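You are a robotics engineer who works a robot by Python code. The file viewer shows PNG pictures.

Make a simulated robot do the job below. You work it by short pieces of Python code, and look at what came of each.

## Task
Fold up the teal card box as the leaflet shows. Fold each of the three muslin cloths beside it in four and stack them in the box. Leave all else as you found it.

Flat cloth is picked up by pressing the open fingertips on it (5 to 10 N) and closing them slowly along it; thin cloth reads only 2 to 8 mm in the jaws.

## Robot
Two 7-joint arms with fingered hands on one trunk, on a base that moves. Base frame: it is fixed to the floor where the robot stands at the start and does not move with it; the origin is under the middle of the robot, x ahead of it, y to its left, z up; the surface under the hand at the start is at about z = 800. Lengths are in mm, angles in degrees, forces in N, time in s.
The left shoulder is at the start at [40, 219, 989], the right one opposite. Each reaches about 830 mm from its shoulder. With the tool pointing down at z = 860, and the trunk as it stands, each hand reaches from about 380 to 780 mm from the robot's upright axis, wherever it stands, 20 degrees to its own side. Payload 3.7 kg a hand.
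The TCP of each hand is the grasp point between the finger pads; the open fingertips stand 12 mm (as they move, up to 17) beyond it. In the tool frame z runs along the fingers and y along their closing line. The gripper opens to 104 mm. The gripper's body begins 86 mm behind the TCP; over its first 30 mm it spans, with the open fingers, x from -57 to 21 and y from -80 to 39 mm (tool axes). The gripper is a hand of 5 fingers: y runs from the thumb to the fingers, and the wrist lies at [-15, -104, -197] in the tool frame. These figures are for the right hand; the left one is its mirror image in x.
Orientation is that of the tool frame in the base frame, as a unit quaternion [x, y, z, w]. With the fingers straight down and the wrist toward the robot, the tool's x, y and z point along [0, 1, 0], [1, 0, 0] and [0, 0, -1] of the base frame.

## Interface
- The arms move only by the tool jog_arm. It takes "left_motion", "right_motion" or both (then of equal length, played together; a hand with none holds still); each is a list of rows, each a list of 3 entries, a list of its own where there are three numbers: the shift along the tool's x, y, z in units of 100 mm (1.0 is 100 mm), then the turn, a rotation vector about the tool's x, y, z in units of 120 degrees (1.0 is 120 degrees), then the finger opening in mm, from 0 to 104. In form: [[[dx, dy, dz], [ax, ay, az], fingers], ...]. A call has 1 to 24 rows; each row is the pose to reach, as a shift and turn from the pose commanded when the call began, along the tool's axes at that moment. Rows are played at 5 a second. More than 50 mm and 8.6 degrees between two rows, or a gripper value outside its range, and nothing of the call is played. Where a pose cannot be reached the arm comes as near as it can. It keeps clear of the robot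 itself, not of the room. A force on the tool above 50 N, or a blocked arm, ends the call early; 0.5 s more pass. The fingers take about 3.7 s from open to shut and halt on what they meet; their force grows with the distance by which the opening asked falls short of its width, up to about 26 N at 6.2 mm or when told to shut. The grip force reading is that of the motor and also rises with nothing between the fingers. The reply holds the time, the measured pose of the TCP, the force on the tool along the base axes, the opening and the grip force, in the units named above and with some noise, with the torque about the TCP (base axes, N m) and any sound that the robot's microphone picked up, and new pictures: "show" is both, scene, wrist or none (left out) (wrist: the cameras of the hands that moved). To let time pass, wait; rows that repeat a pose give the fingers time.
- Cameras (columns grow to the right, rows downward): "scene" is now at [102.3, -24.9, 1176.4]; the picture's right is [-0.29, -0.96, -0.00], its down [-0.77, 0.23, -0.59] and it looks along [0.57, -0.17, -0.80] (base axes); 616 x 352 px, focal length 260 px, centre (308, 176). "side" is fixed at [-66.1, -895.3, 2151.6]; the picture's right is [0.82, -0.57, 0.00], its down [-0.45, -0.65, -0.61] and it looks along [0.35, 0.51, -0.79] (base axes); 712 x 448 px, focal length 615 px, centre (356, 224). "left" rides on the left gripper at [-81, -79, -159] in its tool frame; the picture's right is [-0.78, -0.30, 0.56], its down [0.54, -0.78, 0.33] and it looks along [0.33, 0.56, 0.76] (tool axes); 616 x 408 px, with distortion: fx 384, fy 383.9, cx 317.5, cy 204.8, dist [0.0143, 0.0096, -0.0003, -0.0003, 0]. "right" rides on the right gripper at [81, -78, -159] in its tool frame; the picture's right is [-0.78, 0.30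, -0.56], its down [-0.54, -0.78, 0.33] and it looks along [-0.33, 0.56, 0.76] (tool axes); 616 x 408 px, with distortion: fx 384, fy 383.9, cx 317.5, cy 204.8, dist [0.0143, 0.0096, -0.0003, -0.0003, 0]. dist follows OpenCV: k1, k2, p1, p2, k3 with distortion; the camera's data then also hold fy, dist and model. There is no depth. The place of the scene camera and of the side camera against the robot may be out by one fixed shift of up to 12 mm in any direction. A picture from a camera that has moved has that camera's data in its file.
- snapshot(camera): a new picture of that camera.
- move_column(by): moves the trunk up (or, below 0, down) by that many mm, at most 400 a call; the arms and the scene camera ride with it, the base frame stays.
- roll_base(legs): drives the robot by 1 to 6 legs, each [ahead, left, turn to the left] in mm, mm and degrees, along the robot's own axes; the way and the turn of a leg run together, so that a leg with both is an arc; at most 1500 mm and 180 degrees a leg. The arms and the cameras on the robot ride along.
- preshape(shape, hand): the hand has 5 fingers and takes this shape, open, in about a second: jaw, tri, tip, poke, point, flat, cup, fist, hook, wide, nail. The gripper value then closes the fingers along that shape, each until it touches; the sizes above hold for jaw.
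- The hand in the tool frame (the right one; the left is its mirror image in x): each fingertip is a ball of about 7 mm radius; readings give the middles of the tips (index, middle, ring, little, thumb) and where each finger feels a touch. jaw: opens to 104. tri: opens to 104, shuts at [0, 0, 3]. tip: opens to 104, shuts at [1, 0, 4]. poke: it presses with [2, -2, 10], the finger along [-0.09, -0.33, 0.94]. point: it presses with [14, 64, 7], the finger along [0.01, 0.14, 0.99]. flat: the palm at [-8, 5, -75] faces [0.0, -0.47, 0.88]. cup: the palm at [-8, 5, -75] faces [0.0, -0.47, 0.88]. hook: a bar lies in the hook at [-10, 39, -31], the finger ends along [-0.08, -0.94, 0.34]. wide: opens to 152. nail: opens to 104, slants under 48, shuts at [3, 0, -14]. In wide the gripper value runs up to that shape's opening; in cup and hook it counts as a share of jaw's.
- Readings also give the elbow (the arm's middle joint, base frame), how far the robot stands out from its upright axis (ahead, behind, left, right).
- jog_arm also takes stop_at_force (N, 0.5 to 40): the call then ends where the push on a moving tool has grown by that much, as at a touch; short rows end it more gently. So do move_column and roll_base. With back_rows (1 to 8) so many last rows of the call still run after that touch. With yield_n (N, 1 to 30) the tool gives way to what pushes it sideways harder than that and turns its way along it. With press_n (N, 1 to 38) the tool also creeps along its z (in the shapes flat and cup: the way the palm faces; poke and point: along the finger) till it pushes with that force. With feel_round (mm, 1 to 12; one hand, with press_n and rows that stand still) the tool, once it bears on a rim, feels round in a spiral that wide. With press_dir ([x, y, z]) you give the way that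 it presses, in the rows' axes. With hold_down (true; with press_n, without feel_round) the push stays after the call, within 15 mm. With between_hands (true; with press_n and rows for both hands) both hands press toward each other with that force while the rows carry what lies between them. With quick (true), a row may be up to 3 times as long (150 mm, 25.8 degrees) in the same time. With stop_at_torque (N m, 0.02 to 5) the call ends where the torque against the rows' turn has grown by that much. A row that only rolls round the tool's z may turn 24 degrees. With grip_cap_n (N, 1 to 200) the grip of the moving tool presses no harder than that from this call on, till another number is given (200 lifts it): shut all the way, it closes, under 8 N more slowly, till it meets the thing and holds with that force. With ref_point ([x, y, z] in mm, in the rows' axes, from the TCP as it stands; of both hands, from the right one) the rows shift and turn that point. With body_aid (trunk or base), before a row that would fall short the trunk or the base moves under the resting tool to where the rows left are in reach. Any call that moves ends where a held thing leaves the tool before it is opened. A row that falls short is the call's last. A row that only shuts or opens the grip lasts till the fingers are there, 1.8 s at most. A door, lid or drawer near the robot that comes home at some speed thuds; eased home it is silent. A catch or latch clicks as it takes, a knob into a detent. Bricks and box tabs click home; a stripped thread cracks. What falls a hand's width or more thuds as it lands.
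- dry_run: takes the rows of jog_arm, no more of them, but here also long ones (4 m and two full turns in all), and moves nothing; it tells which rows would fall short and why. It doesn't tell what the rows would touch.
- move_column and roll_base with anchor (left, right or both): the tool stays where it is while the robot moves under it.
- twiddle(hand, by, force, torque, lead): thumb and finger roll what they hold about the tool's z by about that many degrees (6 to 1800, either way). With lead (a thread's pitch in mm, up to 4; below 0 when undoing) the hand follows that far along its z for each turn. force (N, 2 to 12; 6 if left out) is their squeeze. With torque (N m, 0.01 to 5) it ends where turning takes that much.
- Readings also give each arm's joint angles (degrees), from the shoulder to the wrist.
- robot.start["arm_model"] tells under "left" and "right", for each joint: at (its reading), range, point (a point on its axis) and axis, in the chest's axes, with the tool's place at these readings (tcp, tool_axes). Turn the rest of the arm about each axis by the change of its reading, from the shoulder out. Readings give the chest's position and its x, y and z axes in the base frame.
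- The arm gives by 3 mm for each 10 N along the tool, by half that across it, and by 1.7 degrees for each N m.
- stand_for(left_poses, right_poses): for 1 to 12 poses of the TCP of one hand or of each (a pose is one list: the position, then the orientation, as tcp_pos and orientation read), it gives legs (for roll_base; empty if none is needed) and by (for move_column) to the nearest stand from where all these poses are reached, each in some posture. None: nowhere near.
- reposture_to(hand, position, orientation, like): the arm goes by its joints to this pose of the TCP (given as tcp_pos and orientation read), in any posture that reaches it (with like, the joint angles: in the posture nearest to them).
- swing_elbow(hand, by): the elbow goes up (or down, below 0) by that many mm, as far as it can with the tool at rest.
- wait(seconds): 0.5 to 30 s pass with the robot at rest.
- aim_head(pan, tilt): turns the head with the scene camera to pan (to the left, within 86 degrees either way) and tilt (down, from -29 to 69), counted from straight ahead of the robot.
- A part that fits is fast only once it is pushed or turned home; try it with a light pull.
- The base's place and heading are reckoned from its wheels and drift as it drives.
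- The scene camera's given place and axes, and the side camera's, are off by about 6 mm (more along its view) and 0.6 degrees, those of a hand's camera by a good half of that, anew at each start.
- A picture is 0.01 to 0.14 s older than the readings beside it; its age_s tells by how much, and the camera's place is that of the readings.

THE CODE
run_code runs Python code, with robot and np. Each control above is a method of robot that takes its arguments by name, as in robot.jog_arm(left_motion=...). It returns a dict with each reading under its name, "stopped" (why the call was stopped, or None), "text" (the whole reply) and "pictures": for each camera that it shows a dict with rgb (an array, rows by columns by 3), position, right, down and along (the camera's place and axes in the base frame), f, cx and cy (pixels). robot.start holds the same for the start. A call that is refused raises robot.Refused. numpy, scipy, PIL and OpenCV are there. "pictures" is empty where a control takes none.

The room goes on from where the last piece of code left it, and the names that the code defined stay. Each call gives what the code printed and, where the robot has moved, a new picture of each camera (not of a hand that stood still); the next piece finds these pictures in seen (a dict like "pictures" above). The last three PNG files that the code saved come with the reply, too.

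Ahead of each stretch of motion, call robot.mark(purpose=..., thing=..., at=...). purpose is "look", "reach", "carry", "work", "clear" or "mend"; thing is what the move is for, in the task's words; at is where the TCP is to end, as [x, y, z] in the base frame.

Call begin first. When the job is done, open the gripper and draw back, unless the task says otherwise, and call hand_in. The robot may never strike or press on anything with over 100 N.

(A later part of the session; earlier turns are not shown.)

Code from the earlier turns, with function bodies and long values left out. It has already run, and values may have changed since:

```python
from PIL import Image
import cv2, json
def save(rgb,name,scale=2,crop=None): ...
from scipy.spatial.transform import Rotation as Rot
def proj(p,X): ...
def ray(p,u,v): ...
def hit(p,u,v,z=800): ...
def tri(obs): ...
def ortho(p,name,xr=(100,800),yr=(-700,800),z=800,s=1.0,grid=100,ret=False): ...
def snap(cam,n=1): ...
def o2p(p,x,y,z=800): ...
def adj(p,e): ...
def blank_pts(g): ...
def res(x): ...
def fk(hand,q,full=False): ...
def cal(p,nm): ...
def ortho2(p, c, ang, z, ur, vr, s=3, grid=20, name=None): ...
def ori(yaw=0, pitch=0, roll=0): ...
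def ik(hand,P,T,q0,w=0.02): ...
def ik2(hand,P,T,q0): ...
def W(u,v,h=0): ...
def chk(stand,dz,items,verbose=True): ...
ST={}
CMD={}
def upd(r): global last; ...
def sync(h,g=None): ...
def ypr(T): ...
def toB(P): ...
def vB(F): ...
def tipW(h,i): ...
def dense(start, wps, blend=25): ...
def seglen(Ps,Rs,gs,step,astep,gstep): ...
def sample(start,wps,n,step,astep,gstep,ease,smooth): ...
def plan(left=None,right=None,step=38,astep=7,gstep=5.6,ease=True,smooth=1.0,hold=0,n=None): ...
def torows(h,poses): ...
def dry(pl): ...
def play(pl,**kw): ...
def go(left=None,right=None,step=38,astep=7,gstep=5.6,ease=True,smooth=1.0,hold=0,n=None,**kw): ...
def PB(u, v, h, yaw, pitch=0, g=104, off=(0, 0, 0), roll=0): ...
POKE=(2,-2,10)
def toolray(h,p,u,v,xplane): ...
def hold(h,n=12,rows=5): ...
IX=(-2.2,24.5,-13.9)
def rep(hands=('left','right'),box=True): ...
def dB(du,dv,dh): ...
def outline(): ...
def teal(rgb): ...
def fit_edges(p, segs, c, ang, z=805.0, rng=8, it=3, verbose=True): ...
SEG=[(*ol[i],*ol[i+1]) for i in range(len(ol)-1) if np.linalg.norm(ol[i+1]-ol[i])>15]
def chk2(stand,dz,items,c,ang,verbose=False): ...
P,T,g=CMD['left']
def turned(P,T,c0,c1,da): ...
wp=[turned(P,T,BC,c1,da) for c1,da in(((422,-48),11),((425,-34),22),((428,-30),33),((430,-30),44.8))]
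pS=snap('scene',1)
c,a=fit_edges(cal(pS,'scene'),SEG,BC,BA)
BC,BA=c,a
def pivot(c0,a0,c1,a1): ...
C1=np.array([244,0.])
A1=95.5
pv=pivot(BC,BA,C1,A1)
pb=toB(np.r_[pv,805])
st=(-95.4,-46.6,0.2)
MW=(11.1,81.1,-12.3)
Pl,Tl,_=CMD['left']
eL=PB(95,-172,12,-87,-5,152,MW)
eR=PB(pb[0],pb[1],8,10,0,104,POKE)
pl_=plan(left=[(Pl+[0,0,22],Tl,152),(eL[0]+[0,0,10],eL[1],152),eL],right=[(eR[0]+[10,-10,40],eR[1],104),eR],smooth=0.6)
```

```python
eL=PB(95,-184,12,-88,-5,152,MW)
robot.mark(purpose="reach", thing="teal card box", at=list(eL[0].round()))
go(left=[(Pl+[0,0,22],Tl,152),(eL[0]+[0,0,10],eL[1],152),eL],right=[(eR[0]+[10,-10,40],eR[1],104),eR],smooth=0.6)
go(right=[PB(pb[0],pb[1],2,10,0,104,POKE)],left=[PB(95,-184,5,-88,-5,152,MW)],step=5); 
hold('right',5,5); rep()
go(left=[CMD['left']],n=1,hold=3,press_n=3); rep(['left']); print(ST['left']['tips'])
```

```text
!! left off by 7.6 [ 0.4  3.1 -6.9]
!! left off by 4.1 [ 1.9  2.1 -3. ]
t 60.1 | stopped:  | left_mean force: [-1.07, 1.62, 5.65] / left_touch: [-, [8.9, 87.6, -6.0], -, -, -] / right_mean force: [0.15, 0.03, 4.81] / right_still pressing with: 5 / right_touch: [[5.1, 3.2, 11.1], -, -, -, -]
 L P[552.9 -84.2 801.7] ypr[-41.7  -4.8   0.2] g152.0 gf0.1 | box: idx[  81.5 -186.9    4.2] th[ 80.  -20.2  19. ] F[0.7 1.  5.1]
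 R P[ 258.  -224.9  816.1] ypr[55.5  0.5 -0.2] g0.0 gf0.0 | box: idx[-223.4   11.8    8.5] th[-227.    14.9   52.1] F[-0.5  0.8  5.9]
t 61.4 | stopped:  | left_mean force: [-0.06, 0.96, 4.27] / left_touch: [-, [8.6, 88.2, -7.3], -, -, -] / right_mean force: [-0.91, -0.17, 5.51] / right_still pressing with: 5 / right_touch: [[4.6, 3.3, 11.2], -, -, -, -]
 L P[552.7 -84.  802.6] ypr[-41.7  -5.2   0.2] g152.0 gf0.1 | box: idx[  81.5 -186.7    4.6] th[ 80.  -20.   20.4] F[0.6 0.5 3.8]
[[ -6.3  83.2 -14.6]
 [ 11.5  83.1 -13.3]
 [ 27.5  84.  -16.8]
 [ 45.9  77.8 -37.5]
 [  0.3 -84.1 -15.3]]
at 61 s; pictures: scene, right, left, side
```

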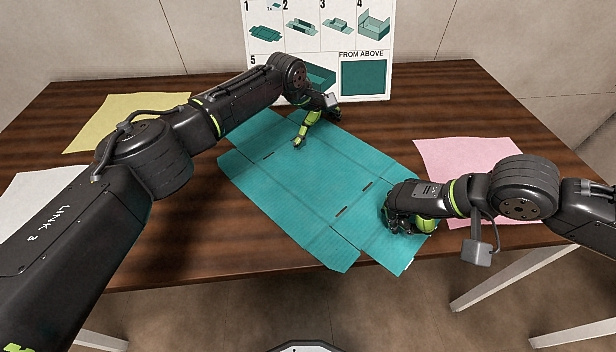

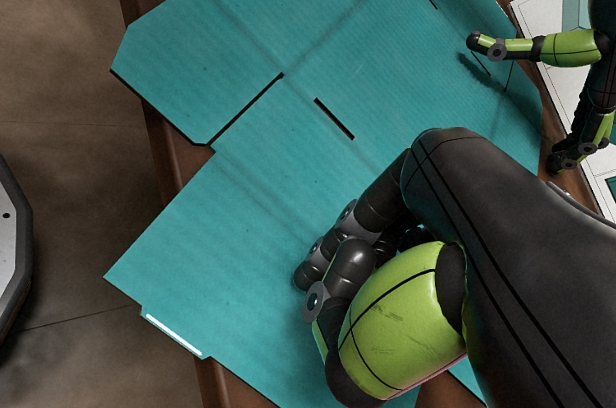

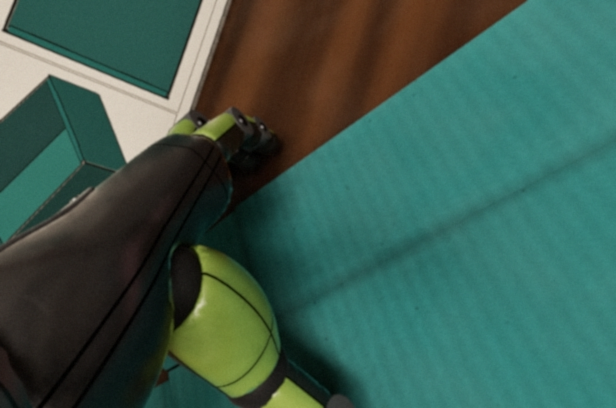

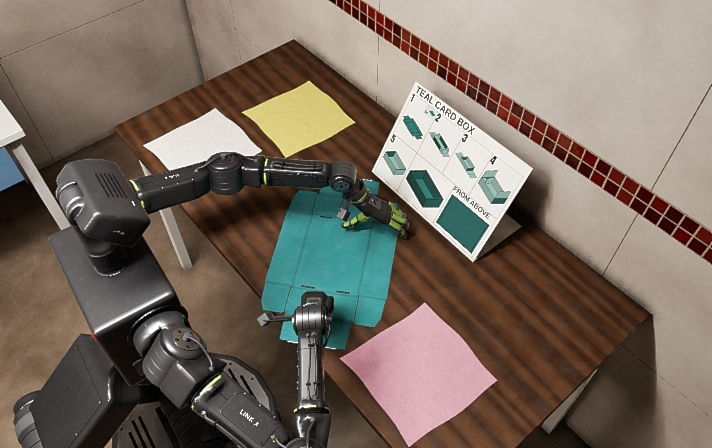

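```python
pv=tipW('right',0)[:2]; 
P,T,g=CMD['left']; Pc=P+dB(0,19,0)
def swing(da):
    Rz=Rot.from_euler('z',da,degrees=True).as_matrix(); return (np.r_[pv,0]+Rz@(Pc-np.r_[pv,0]),Rz@T,152)
def blank_after(da):
    Rz=Rot.from_euler('z',da,degrees=True).as_matrix()[:2,:2]; return pv+Rz@(BC-pv),BA+da
robot.mark(purpose="carry", thing="teal card box", at=list(swing(50)[0].round()))
go(left=[(Pc,T,152)]+[swing(d) for d in np.arange(2.5,20.1,2.5)],step=14,press_n=3); rep()
pS=snap('scene',1); c,a=blank_after(20); print(c,a)
ortho2(cal(pS,'scene'),c,a,805,(-300,300),(-185,185),2.2,name='a.png')
c,a=fit_edges(cal(pS,'scene'),SEG,c,a,rng=15,it=4)
```

```text
t 64.1 | stopped:  | left_touch: [-, [11.0, 83.7, -6.5], -, -, -] / right_still pressing with: 5 / right_touch: [[5.1, 4.6, 11.8], -, -, -, -]
 L P[469.3  17.3 805.8] ypr[-22.   -5.7   0.2] g151.6 gf0.0 | box: idx[123.9 -52.1   7.1] th[ 66.5 104.2  24.3] F[-0.9 -0.9  2.7]
 R P[ 258.6 -224.8  816.7] ypr[55.3  0.5 -0.2] g0.0 gf0.1 | box: idx[-221.5   11.2    9.1] th[-226.5   14.5   52.7] F[1.  0.7 5.3]
[359.3 -25.2] 65.5324351566797
fit [362.3 -22.9] 65.61 n 209 res 0.4
at 64 s; pictures: scene, left, side, a.png
```

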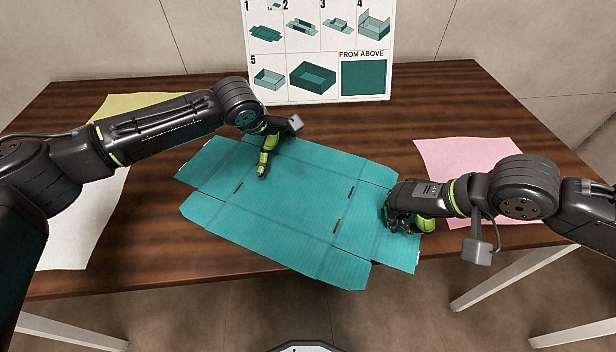

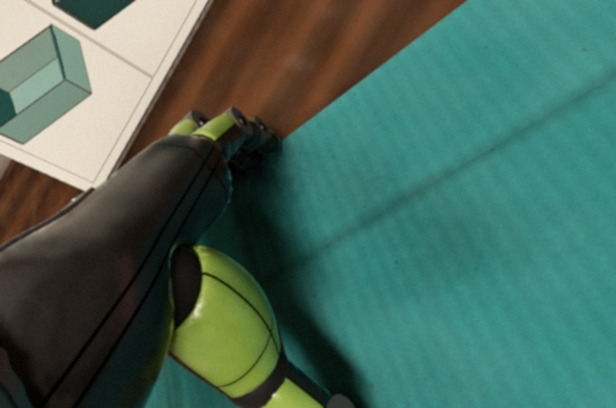

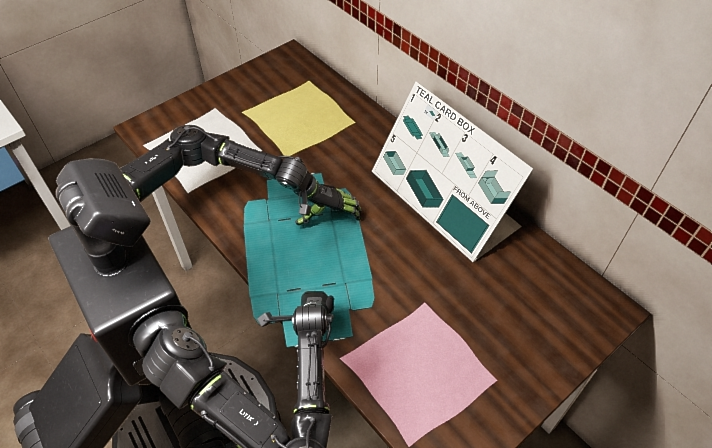

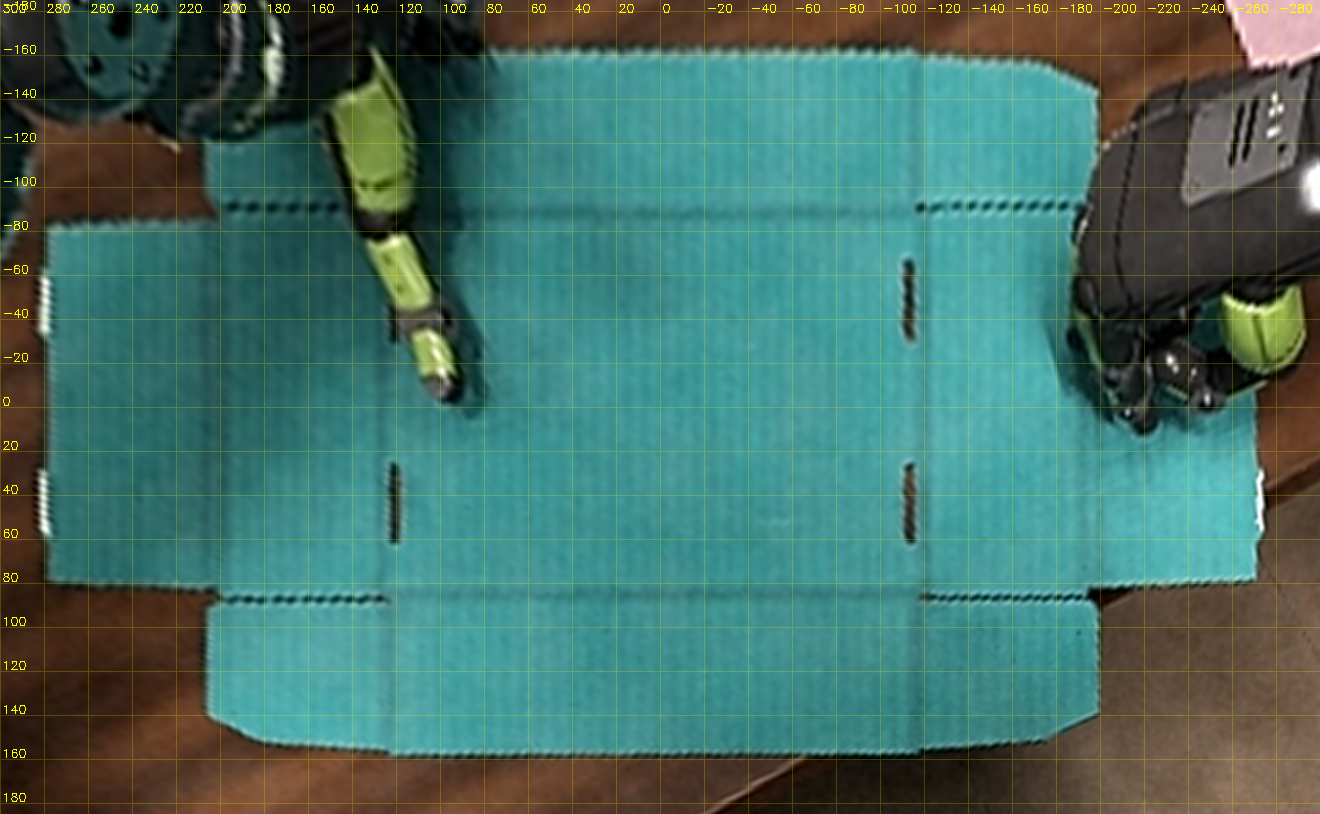

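```python
Pc[2]=ST['left']['P'][2]
go(left=[swing(d) for d in np.arange(22.5,50.1,2.5)],step=16,press_n=3); rep()
pS=snap('scene',1); c,a=blank_after(50); print(c,a)
c,a=fit_edges(cal(pS,'scene'),SEG,c,a,rng=15,it=4)
ortho2(cal(pS,'scene'),c,a,805,(-330,330),(-185,185),2.2,name='a.png');
```

```text
t 67.0 | stopped:  | left_touch: [-, [12.3, 85.2, -7.5], -, -, -] / right_still pressing with: 5 / right_touch: [[4.4, 2.6, 11.1], -, -, -, -]
 L P[320.2  90.5 804.1] ypr[ 8.5 -5.3  0.1] g152.0 gf0.2 | box: idx[108.8 130.1   6. ] th[-20.2 235.6  22.1] F[ 0.3 -1.   1.9]
 R P[ 258.5 -224.6  815.9] ypr[55.6  0.4 -0.2] g0.0 gf0.0 | box: idx[-222.9   10.9    7.5] th[-226.4   14.7   51.9] F[1.4 0.7 4.7]
[246.5  -0.6] 95.5324351566797
fit [250.1   2.4] 95.34 n 210 res 0.38
at 67 s; pictures: scene, left, side, a.png
```

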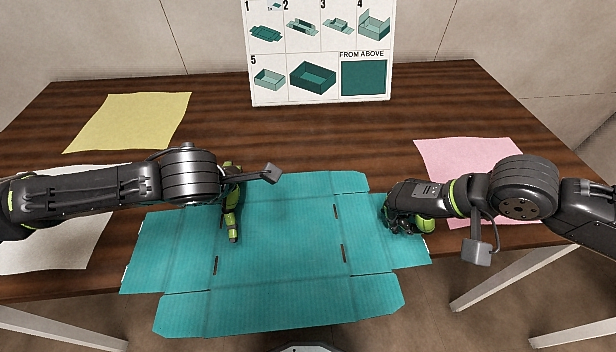

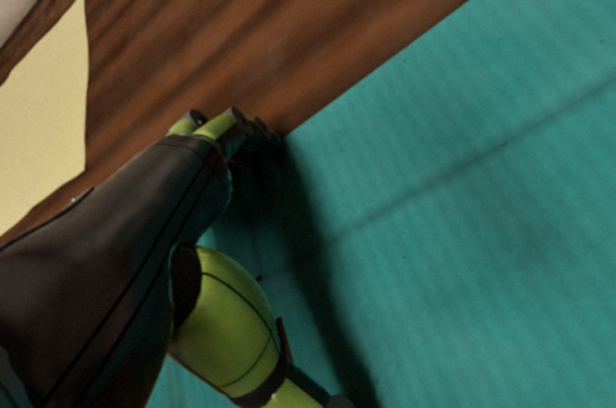

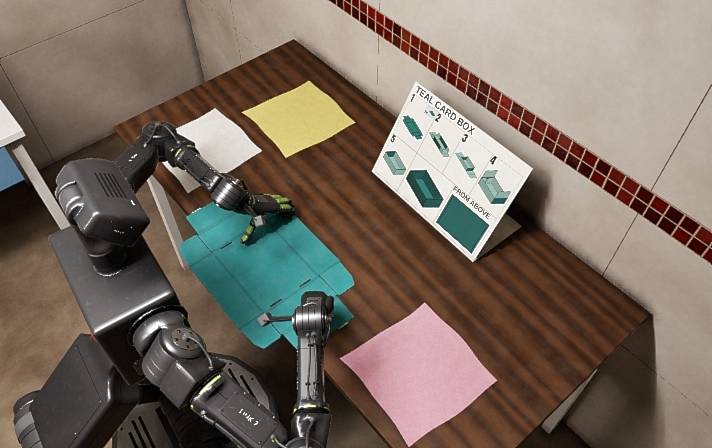

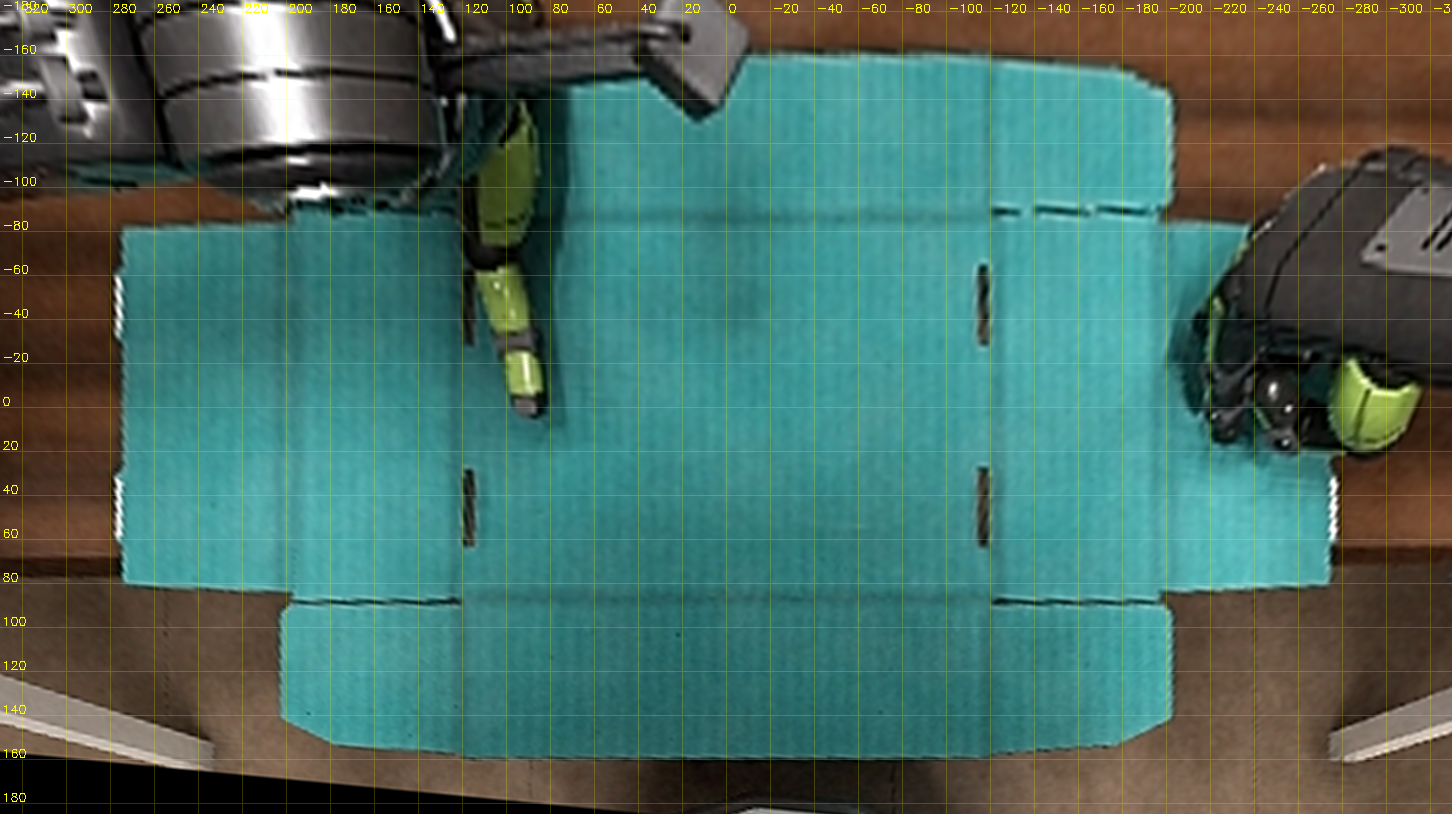

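```python
BC,BA=c,a
sync('left',152); sync('right',104)
robot.mark(purpose="clear", thing="teal card box", at=list((CMD['left'][0]+[0,0,45]).round()))
Pl,Tl,_=CMD['left']; Pr,Tr,_=CMD['right']
go(left=[(Pl+dB(0,-4,8),Tl,152),(Pl+dB(0,-4,48),Tl,152)],right=[(Pr+[0,0,25],Tr,104),(Pr+[30,20,55],Tr,104)],step=22,smooth=0.3)
robot.mark(purpose="reach", thing="teal card box", at=list(W(70,150,0).round()))
upd(robot.roll_base(legs=[[-177,8,5.1]]))
upd(robot.preshape(shape='nail',hand='left')); sync('left',104); sync('right',104); rep(); print(last['robot x, y, heading'],last['chest position'])
pS=snap('scene',2); c,a=fit_edges(cal(pS,'scene'),SEG,BC,BA,rng=12,it=4)
ortho2(cal(pS,'scene'),c,a,805,(-330,330),(-185,185),2.2,name='a.png');
```

```text
t 71.9 | stopped:  | 
 L P[130.2 129.2 851.7] ypr[13.8 -5.5  0.2] g97.2 gf0.0 | box: idx[146.6  51.2  38.3] th[126.7 166.9  51.2] F[-0.1  0.1 -0.2]
 R P[ 121.1 -169.5  867.8] ypr[60.7  0.2 -0.3] g0.0 gf0.1 | box: idx[-158.4  147.8   59.5] th[-157.7  151.   103.8] F[-0.2 -0.1  0. ]
[-278.6, -48.9, 5.0] [-276.2, -48.9, 1066.9]
fit [249.8   2.8] 95.42 n 134 res 0.49
at 72 s; pictures: scene, right, left, side, a.png
```

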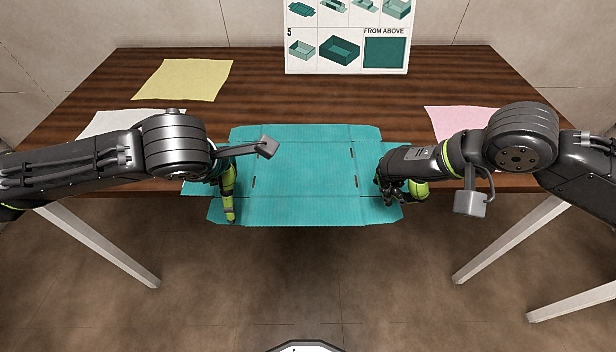

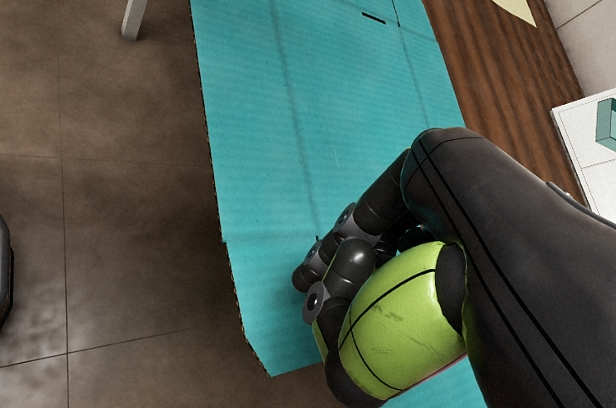

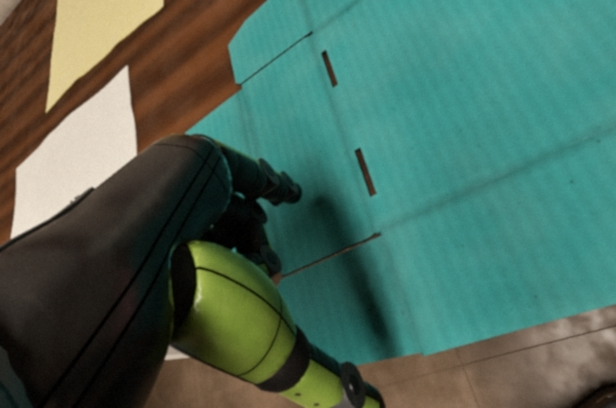

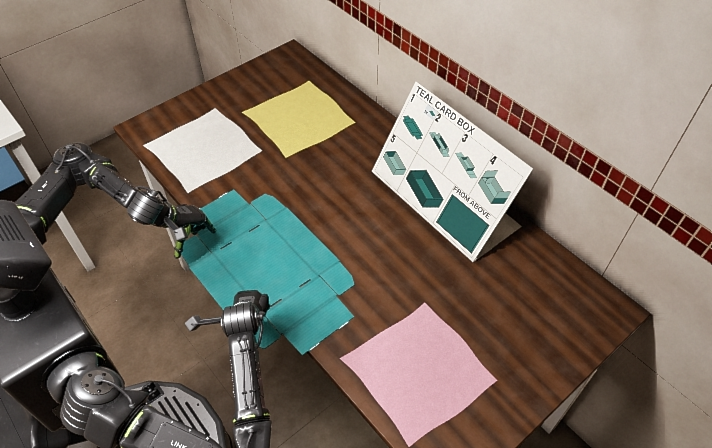

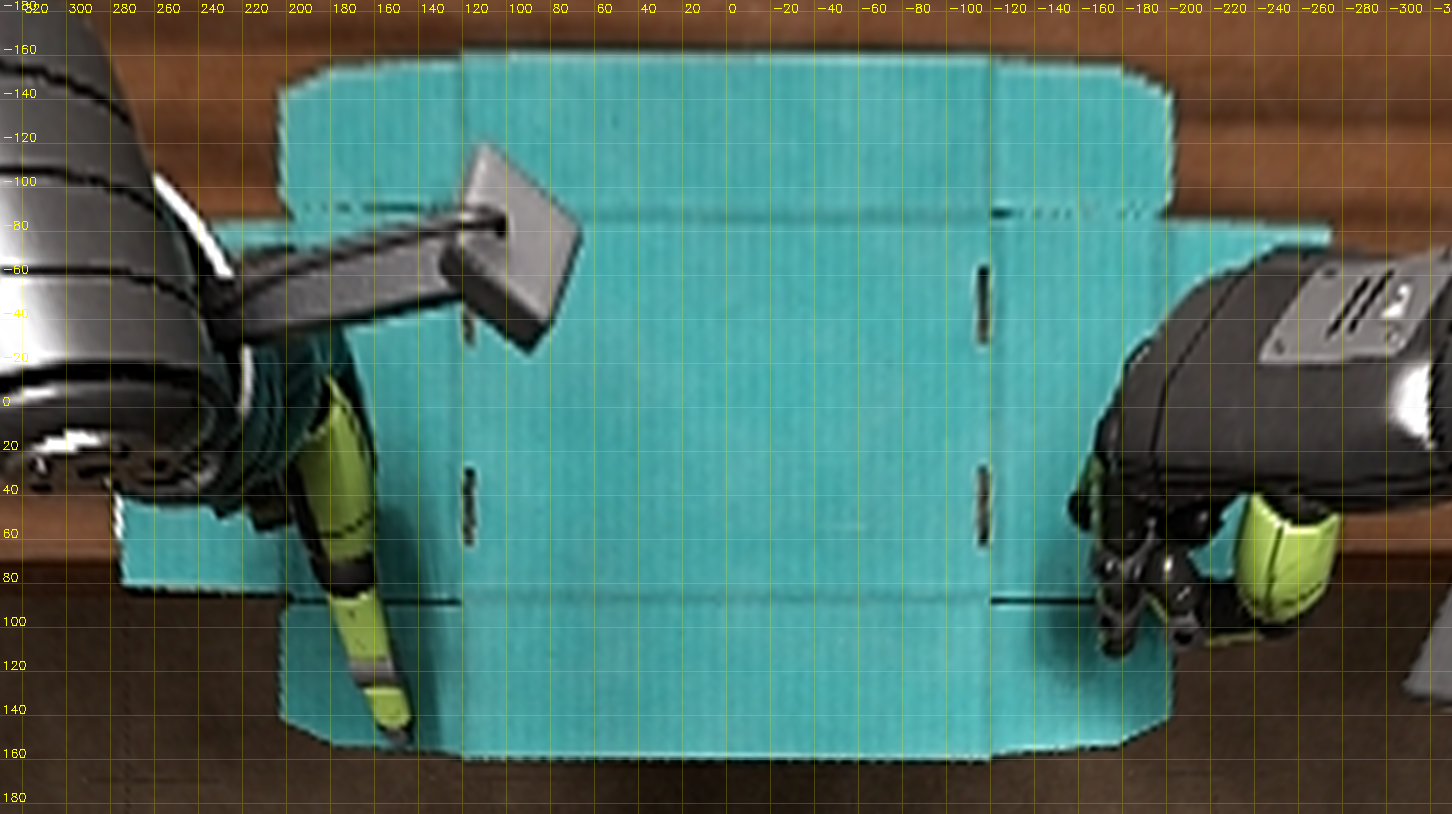

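```python
BC,BA=c,a
def chestW():
    return np.array(last['chest position'],float),np.array(last['chest axes'],float).T
def solve(h,pose,q0=None):
    cp,cR=chestW(); q,e=ik2(h,cR.T@(pose[0]-cp),cR.T@pose[1],ST[h]['q'] if q0 is None else q0); return q,e
def caps(h,q):
    cp,cR=chestW(); P,T,pts,_=fk(h,q,True); P=cp+cR@P; T=cR@T; pts=pts@cR.T+cp; m=1 if h=='right' else -1
    t=lambda x,y,z:P+T@np.array([m*x,y,z])
    return {'upper':(pts[1],pts[3],60),'fore':(pts[3],pts[5],48),'wrist':(pts[5],t(-15,-45,-125),45),'cam':(t(81,-78,-165),t(30,-100,-190),26),'hand':(t(-17,-30,-95),t(-17,15,-70),42)}
def segd(X,a,b):
    t=np.clip((X-a)@(b-a)/((b-a)@(b-a)),0,1); return np.linalg.norm(X-a-t[:,None]*(b-a),axis=1)
def tiltpts(th):
    from matplotlib.path import Path
    U,V=np.meshgrid(np.arange(-274,275,6.),np.arange(-86,160,6.)); U=U.ravel();V=V.ravel(); k=(np.abs(U)<=202)|(np.abs(V)<=84); U,V=U[k],V[k]
    return np.array([W(u,-86+(v+86)*np.cos(np.radians(th)),(v+86)*np.sin(np.radians(th))) for u,v in zip(U,V)])
def tiltpts(th):
    U,V=np.meshgrid(np.arange(-274,275,6.),np.arange(-86,160,6.)); U=U.ravel();V=V.ravel(); k=(np.abs(U)<=202)|(np.abs(V)<=84); U,V=U[k],V[k]
    return np.array([W(u,-86+(v+86)*np.cos(np.radians(th)),(v+86)*np.sin(np.radians(th))) for u,v in zip(U,V)])
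for u,v,yw,pt in((-70,-115,-15,0),(-100,-118,-15,0),(-105,-118,-25,0),(-105,-118,-20,-10)):
    q,e=solve('right',PB(u,v,0,yw,pt,104,POKE)); C=caps('right',q); print(u,v,yw,pt,q.round(0),round(e,1))
    for th in(40,50): print('   ',th,{k:int(segd(tiltpts(th),a_,b_).min()-r_) for k,(a_,b_,r_) in C.items()})
```

```text
-70 -115 -15 0 [ 76.   7. -55.  30.  86. -75. -61.] 0.0
    40 {'upper': 42, 'fore': 4, 'wrist': 80, 'cam': 64, 'hand': 52}
    50 {'upper': 60, 'fore': -24, 'wrist': 68, 'cam': 35, 'hand': 49}
-100 -118 -15 0 [ 77.   9. -54.  28.  87. -76. -65.] 0.0
    40 {'upper': 49, 'fore': 14, 'wrist': 82, 'cam': 66, 'hand': 54}
    50 {'upper': 66, 'fore': -9, 'wrist': 70, 'cam': 37, 'hand': 51}
-105 -118 -25 0 [ 74.  15. -57.  42.  85. -70. -48.] 0.0
    40 {'upper': 70, 'fore': 21, 'wrist': 77, 'cam': 61, 'hand': 55}
    50 {'upper': 90, 'fore': 2, 'wrist': 64, 'cam': 31, 'hand': 52}
-105 -118 -20 -10 [ 80.   5. -59.  23.  81. -77. -57.] 0.0
    40 {'upper': 45, 'fore': 19, 'wrist': 89, 'cam': 79, 'hand': 54}
    50 {'upper': 56, 'fore': -10, 'wrist': 77, 'cam': 49, 'hand': 52}
at 72 s; pictures: none, as the robot has not moved
```

```python
TH44=(-2,-30.5,-15)
Pl,Tl,_=CMD['left']
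eL=PB(55,176,-12,-112,28,44,TH44); eR=PB(-106,-118,9,-30,0,104,POKE)
pl_=plan(left=[PB(80,195,45,-100,15,70,(-1,-42,-5)),PB(55,182,10,-112,28,44,TH44),eL],right=[(eR[0]+dB(-10,30,35),eR[1],104),eR],smooth=0.7)
dry(pl_)
robot.mark(purpose="reach", thing="teal card box", at=list(eL[0].round()))
play(pl_); rep(); print(ST['left']['tips'][[0,4]])
go(right=[PB(-106,-118,2,-30,0,104,POKE)],step=5); hold('right',10,5); rep(['right'])
C=caps('right',ST['right']['q'])
for th in(40,45,50): print('   ',th,{k:int(segd(tiltpts(th),a_,b_).min()-r_) for k,(a_,b_,r_) in C.items()})
```

```text
dry: left hand would fall short: row 7, 8, 9, 10, 11 (row 7: joint 4 at its end (1 is at the shoulder); short by 10.0 mm and 4.0 degrees; another posture of the arm reaches the last pose; with body_aid the robot looks for a place from which the rows are in reach)
left fingertips at the last pose, as now bent (base frame): [[152.0, 18.0, 818.0], [81.0, 48.0, 834.0], [79.0, 66.0, 839.0], [80.0, 78.0, 841.0], [52.0, 47.0, 765.0]]
right fingertips at the last pose, as now bent (base frame): [[377.0, -90.0, 822.0], [386.0, -98.0, 872.0], [399.0, -107.0, 880.0], [410.0, -114.0, 887.0], [373.0, -91.0, 866.0]]
!! left off by 72.0 [-5.7 37.9 61. ]
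!! right off by 121.2 [-109.5  -35.4   38.2]
t 74.4 | stopped:  | left hand out of reach, approached as far as the arm can: row 7 (row 7: joint 4 at its end (1 is at the shoulder); short by 10.0 mm and 4.0 degrees)
 L P[ 96.8  71.  855.1] ypr[-1.9 12.  -0.3] g71.1 gf0.0 | box: idx[ 78.6 111.2  53.2] th[ 86.4 179.1  41. ] F[0.  0.2 0. ]
 R P[ 270.4 -126.   862.2] ypr[63.7  0.2  0.1] g0.0 gf0.0 | box: idx[-129.6   -5.    53.9] th[-129.2   -2.    98.2] F[-0.4  0.1  0.2]
[[  0.7  34.7   4.2]
 [ -0.2 -34.7   1.9]]
!! right off by 120.4 [-108.4  -35.6   38.5]
t 76.6 | stopped:  | left_mean force: [-0.04, 0.07, -0.07] / right_mean force: [-0.04, -0.32, -0.02] / right_still pressing with: 10
 R P[ 269.5 -133.5  835.2] ypr[63.7  0.2  0.1] g0.0 gf0.1 | box: idx[-137.    -3.4   26.9] th[-136.6   -0.4   71.2] F[-0.5  0.1  0.1]
    40 {'upper': 202, 'fore': 43, 'wrist': 16, 'cam': 16, 'hand': 0}
    45 {'upper': 208, 'fore': 28, 'wrist': 1, 'cam': 7, 'hand': -10}
    50 {'upper': 216, 'fore': 13, 'wrist': -14, 'cam': 6, 'hand': -22}
at 77 s; pictures: scene, right, left, side
```

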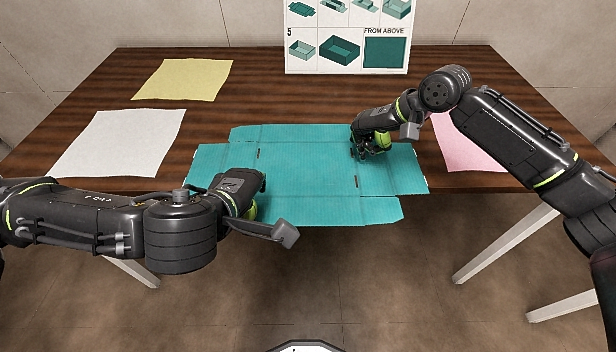

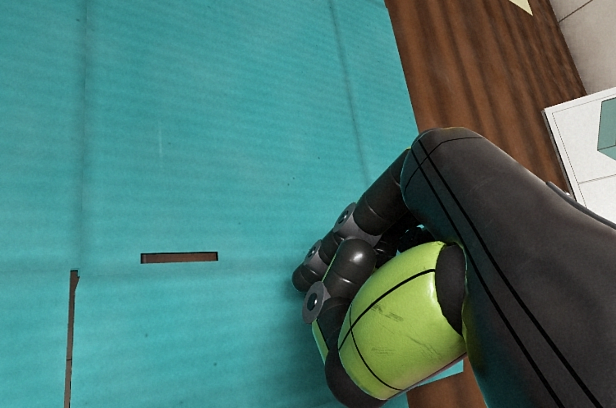

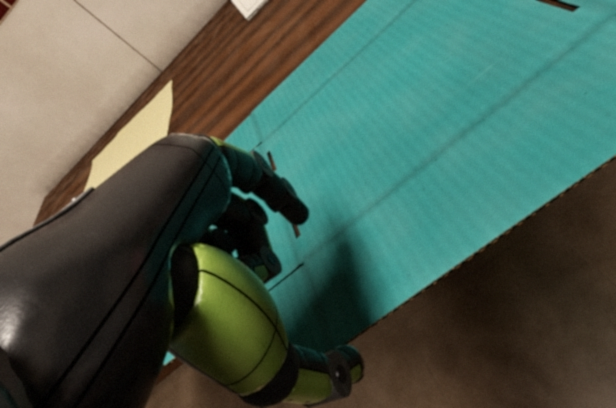

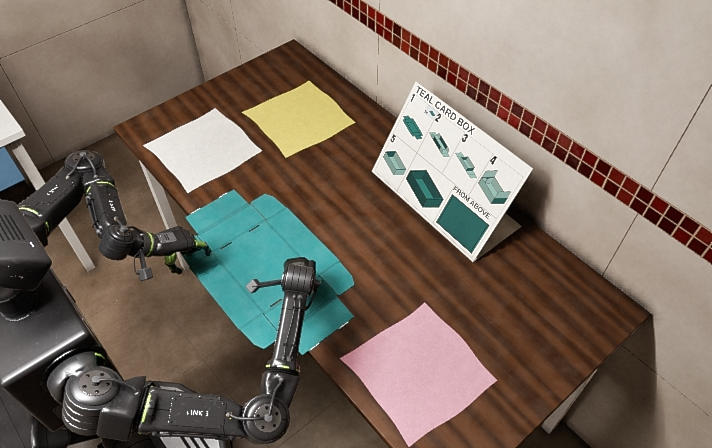

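```python
class Short(Exception): pass
def dry(pl,quiet=False):
    n=len(next(iter(pl.values()))); idx=sorted(set(np.linspace(0,n-1,min(n,24)).round().astype(int)))
    r=robot.dry_run(**{h+'_motion':torows(h,[p[i] for i in idx]) for h,p in pl.items()}); t=r['text']
    ok=t.startswith('every row is in reach')
    if not ok or not quiet: print('dry:',' | '.join(l for l in t.split('\n') if 'fingertips at' not in l))
    return ok
def play(pl,check=True,**kw):
    if check and not dry(pl,True): raise Short('dry run')
    n=len(next(iter(pl.values()))); k=int(np.ceil(n/24)); cuts=np.linspace(0,n,k+1).round().astype(int)
    for a,b in zip(cuts[:-1],cuts[1:]):
        r=upd(robot.jog_arm(**{h+'_motion':torows(h,p[a:b]) for h,p in pl.items()},**kw))
        short='out of reach' in r['text']
        for h,p in pl.items():
            CMD[h]=p[b-1]
            if r['stopped'] or short or 'press_n' in kw or 'yield_n' in kw: sync(h)
            else:
                e=np.linalg.norm(ST[h]['P']-CMD[h][0])
                if e>4: print(f'!! {h} off by {e:.1f}',ST[h]['P']-CMD[h][0])
                if e>20: sync(h); rep(); raise Short('off')
        if short: rep(); raise Short('reach')
        if r['stopped']:
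            if 'stop_at_force' not in kw: rep(); raise Short('stopped')
            break
    return r
sync('left',70); sync('right',104)
for u,yw in((70,-125),(90,-130),(90,-140),(105,-135)):
    eL=PB(u,176,-12,yw,28,44,TH44)
    pl_=plan(left=[PB(u,184,15,yw,25,44,TH44),eL,PB(u,146,-12,yw,28,44,TH44),PB(u,135,70,yw,28,44,TH44),PB(u,90,150,yw,28,44,TH44)],smooth=0.7); print(u,yw,solve('left',eL)); dry(pl_)
```

```text
70 -125 (array([ 60.1,  53.3, -97.4, 139. ,  -9.4, -55. ,  79.6]), np.float64(0.004198595591894882))
dry: left hand would fall short: row 2, 3, 4, 5 (row 2: joint 4 at its end (1 is at the shoulder); short by 10.0 mm and 7.0 degrees; another posture of the arm reaches the last pose; with body_aid the robot looks for a place from which the rows are in reach)
90 -130 (array([ 59.4,  60. , -95.4, 138.3,  -7.2, -43. ,  75.7]), np.float64(0.004834895622949206))
dry: left hand would fall short: row 2, 3, 4, 5 (row 2: joint 4 at its end (1 is at the shoulder); short by 9.0 mm and 8.0 degrees; another posture of the arm reaches the last pose; with body_aid the robot looks for a place from which the rows are in reach)
90 -140 (array([ 61.8,  62.4, -95.4, 134.8,   0.7, -28.5,  66.6]), np.float64(0.00502554303351854))
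dry: left hand would fall short: row 2, 3, 4, 5, 6 (row 2: joint 4 at its end (1 is at the shoulder); short by 7.0 mm and 8.0 degrees; another posture of the arm reaches the last pose; with body_aid the robot looks for a place from which the rows are in reach)
105 -135 (array([ 59.6,  64.7, -94.3, 136.7,  -3.6, -32.3,  71.1]), np.float64(0.005219763222940722))
dry: left hand would fall short: row 2, 3, 4, 5, 6 (row 2: joint 4 at its end (1 is at the shoulder); short by 8.0 mm and 8.0 degrees; another posture of the arm reaches the last pose; with body_aid the robot looks for a place from which the rows are in reach)
at 77 s; pictures: scene, side
```

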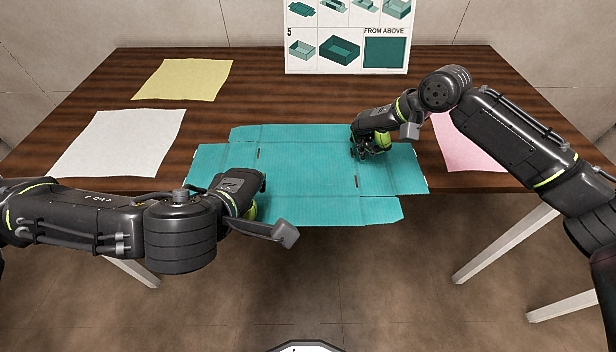

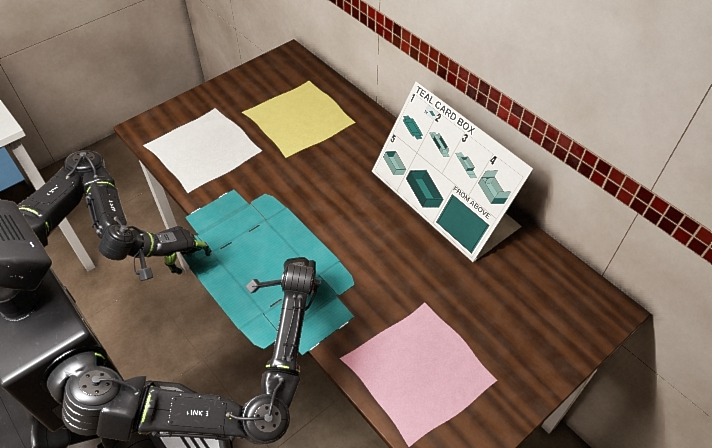

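```python
print(ST['left']['q'],ST['right']['q'])
cp,cR=chestW()
def solve_dz(h,pose,dz,dx=0):
    cp,cR=chestW(); return ik2(h,cR.T@(pose[0]-cp-[dx,0,dz]),cR.T@pose[1],ST[h]['q'])
for dz,dx in((0,0),(60,0),(100,0),(60,-20)):
    print(dz,dx,[solve_dz('left',p,dz,dx)[0][3].round(0) for p in(PB(75,178,15,-125,25,44,TH44),PB(75,174,-12,-125,28,44,TH44),PB(75,146,-12,-125,28,44,TH44),PB(75,135,70,-125,20,44,TH44),PB(75,90,150,-125,10,44,TH44))],solve_dz('right',PB(-106,-118,0,-30,0,104,POKE),dz,dx))
```

```text
[ 72.7  39.8 -84.  143.8  28.3 -98.7  88. ] [ 63.7  40.2 -57.   91.5  79.9 -68.9 -16.2]
0 0 [np.float64(140.0), np.float64(139.0), np.float64(134.0), np.float64(136.0), np.float64(121.0)] (array([ 72.5,  17.6, -57.5,  47.7,  82.4, -68. , -40.1]), np.float64(0.005654535181568483))
60 0 [np.float64(135.0), np.float64(131.0), np.float64(126.0), np.float64(133.0), np.float64(122.0)] (array([ 67.9,  15.5, -57.6,  42.5,  82.3, -62.8, -45.7]), np.float64(0.007072867187708407))
100 0 [np.float64(129.0), np.float64(124.0), np.float64(120.0), np.float64(129.0), np.float64(122.0)] (array([ 65.5,  12.8, -57. ,  36.2,  82.8, -59.6, -51.3]), np.float64(0.009593873977030657))
60 -20 [np.float64(132.0), np.float64(128.0), np.float64(123.0), np.float64(129.0), np.float64(118.0)] (array([ 71.7,   9. , -55.5,  27. ,  83.8, -63.2, -54.9]), np.float64(0.016485205894352057))
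at 77 s; pictures: none, as the robot has not moved
```

```python
robot.mark(purpose="reach", thing="teal card box", at=list(PB(75,174,-12,-125,28,44,TH44)[0].round()))
upd(robot.move_column(by=70,anchor='both')); sync('left',70); sync('right',104); rep()
eL=PB(75,175,-12,-125,28,44,TH44); eR=PB(-106,-118,9,-30,0,104,POKE)
go(left=[PB(78,180,22,-120,22,44,TH44),eL],right=[(eR[0]+dB(-8,25,14),eR[1],104),eR],smooth=0.7); rep(); print(ST['left']['tips'][[0,4]])
go(right=[PB(-106,-118,2,-30,0,104,POKE)],step=5); hold('right',10,5); rep(['right'])
C=caps('right',ST['right']['q'])
for th in(40,45,50): print('   ',th,{k:int(segd(tiltpts(th),a_,b_).min()-r_) for k,(a_,b_,r_) in C.items()})
```

```text
t 78.4 | stopped:  | right_still pressing with: 10
 L P[ 97.   70.5 854.3] ypr[-1.9 12.  -0.1] g70.2 gf0.1 | box: idx[ 76.9 105.7  55.3] th[ 88.2 185.2  38.5] F[ 0.1  0.2 -0.2]
 R P[ 269.3 -135.1  832.1] ypr[63.5  0.3  0.1] g0.0 gf0.2 | box: idx[-138.5   -3.    23.8] th[-138.2    0.    68.1] F[-0.3 -0.2  0.1]
t 80.9 | stopped:  | 
 L P[ 98.1  45.3 795.4] ypr[-29.3  27.9  -0.1] g44.2 gf0.1 | box: idx[ 44.9 131.8  16.4] th[ 74.  175.  -10.5] F[ 0.1 -0.2  0. ]
 R P[379.5 -90.  822.1] ypr[65.8 -0.1 -0.1] g0.0 gf0.1 | box: idx[-104.2 -117.    13.8] th[-103.6 -113.9   58.1] F[-0.5  0.1  0.1]
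[[ -1.   29.1 -14. ]
 [ -1.7 -29.5 -14.6]]
t 83.4 | stopped:  | left_mean force: [0.13, 0.03, 0.02] / right_mean force: [-0.47, 0.81, 6.85] / right_still pressing with: 10 / right_touch: [[4.7, 2.1, 10.0], -, -, -, -]
 R P[379.2 -91.3 812.4] ypr[65.8  0.4 -0.2] g0.0 gf0.0 | box: idx[-106.3 -116.1    4.7] th[-106.7 -112.    48.9] F[1.3 0.9 9.8]
    40 {'upper': 89, 'fore': 31, 'wrist': 71, 'cam': 56, 'hand': 53}
    45 {'upper': 94, 'fore': 16, 'wrist': 65, 'cam': 41, 'hand': 52}
    50 {'upper': 102, 'fore': 4, 'wrist': 58, 'cam': 26, 'hand': 49}
at 83 s; pictures: scene, right, left, side
```

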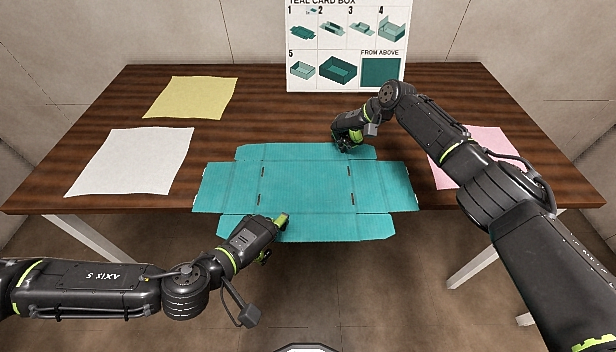

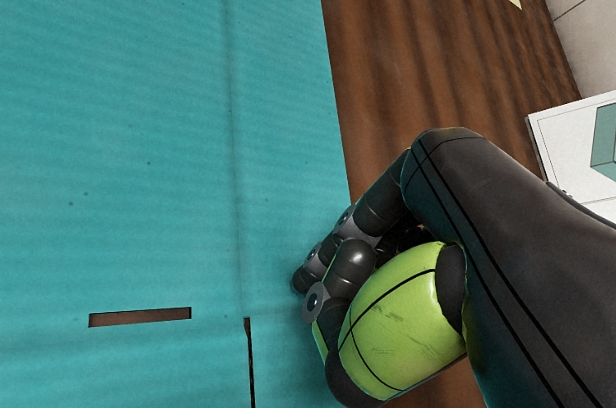

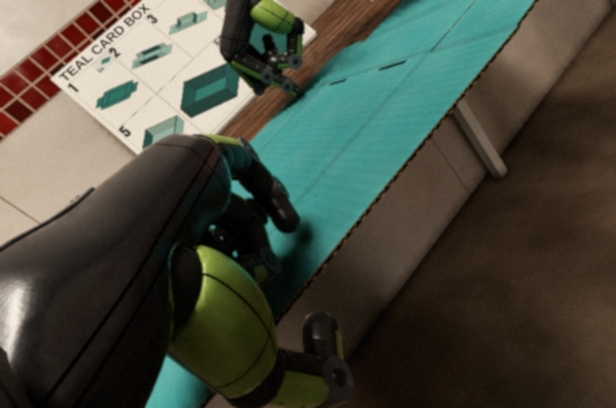

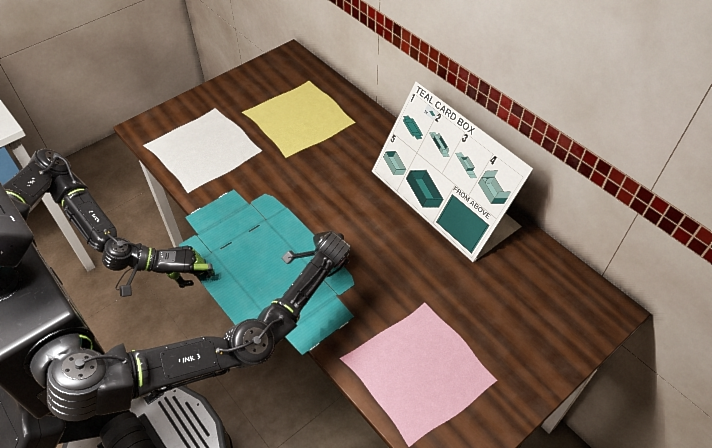

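```python
def overlay(p,lines,name,s=2.5,crop=None,col=(255,255,0)):
    im=cv2.resize(np.asarray(p['rgb']).astype(np.uint8),None,fx=s,fy=s,interpolation=cv2.INTER_CUBIC)
    for L in lines:
        L=np.array(L,float); X=np.concatenate([np.linspace(a,b,12) for a,b in zip(L[:-1],L[1:])]) if len(L)>1 else L
        uv=proj(p,X)*s
        if len(L)==1: cv2.circle(im,tuple(int(k) for k in uv[0]),5,(255,0,0),1,cv2.LINE_AA); continue
        for a,b in zip(uv[:-1],uv[1:]):
            if np.abs(a).max()<5000 and np.abs(b).max()<5000: cv2.line(im,tuple((a*16).astype(int)),tuple((b*16).astype(int)),col,1,cv2.LINE_AA,4)
    im=Image.fromarray(im)
    if crop: im=im.crop([int(k*s) for k in crop])
    im.save(name)
def flat_lines():
    L=[[W(u,v) for u,v in outline()],[W(-120,86),W(120,86)],[W(-120,-86),W(120,-86)]]
    for su in(1,-1):
        for sv in(1,-1): L.append([W(su*a,sv*b) for a,b in((115,28),(119,28),(119,63),(115,63),(115,28))])
    return L
pL=snap('left',1); pR=snap('right',1)
overlay(pL,flat_lines()+[[tipW('left',4)],[tipW('left',0)]],'a.png',2.5)
overlay(pR,flat_lines(),'b.png',2)
```

```text
at 83 s; pictures: a.png, b.png
```

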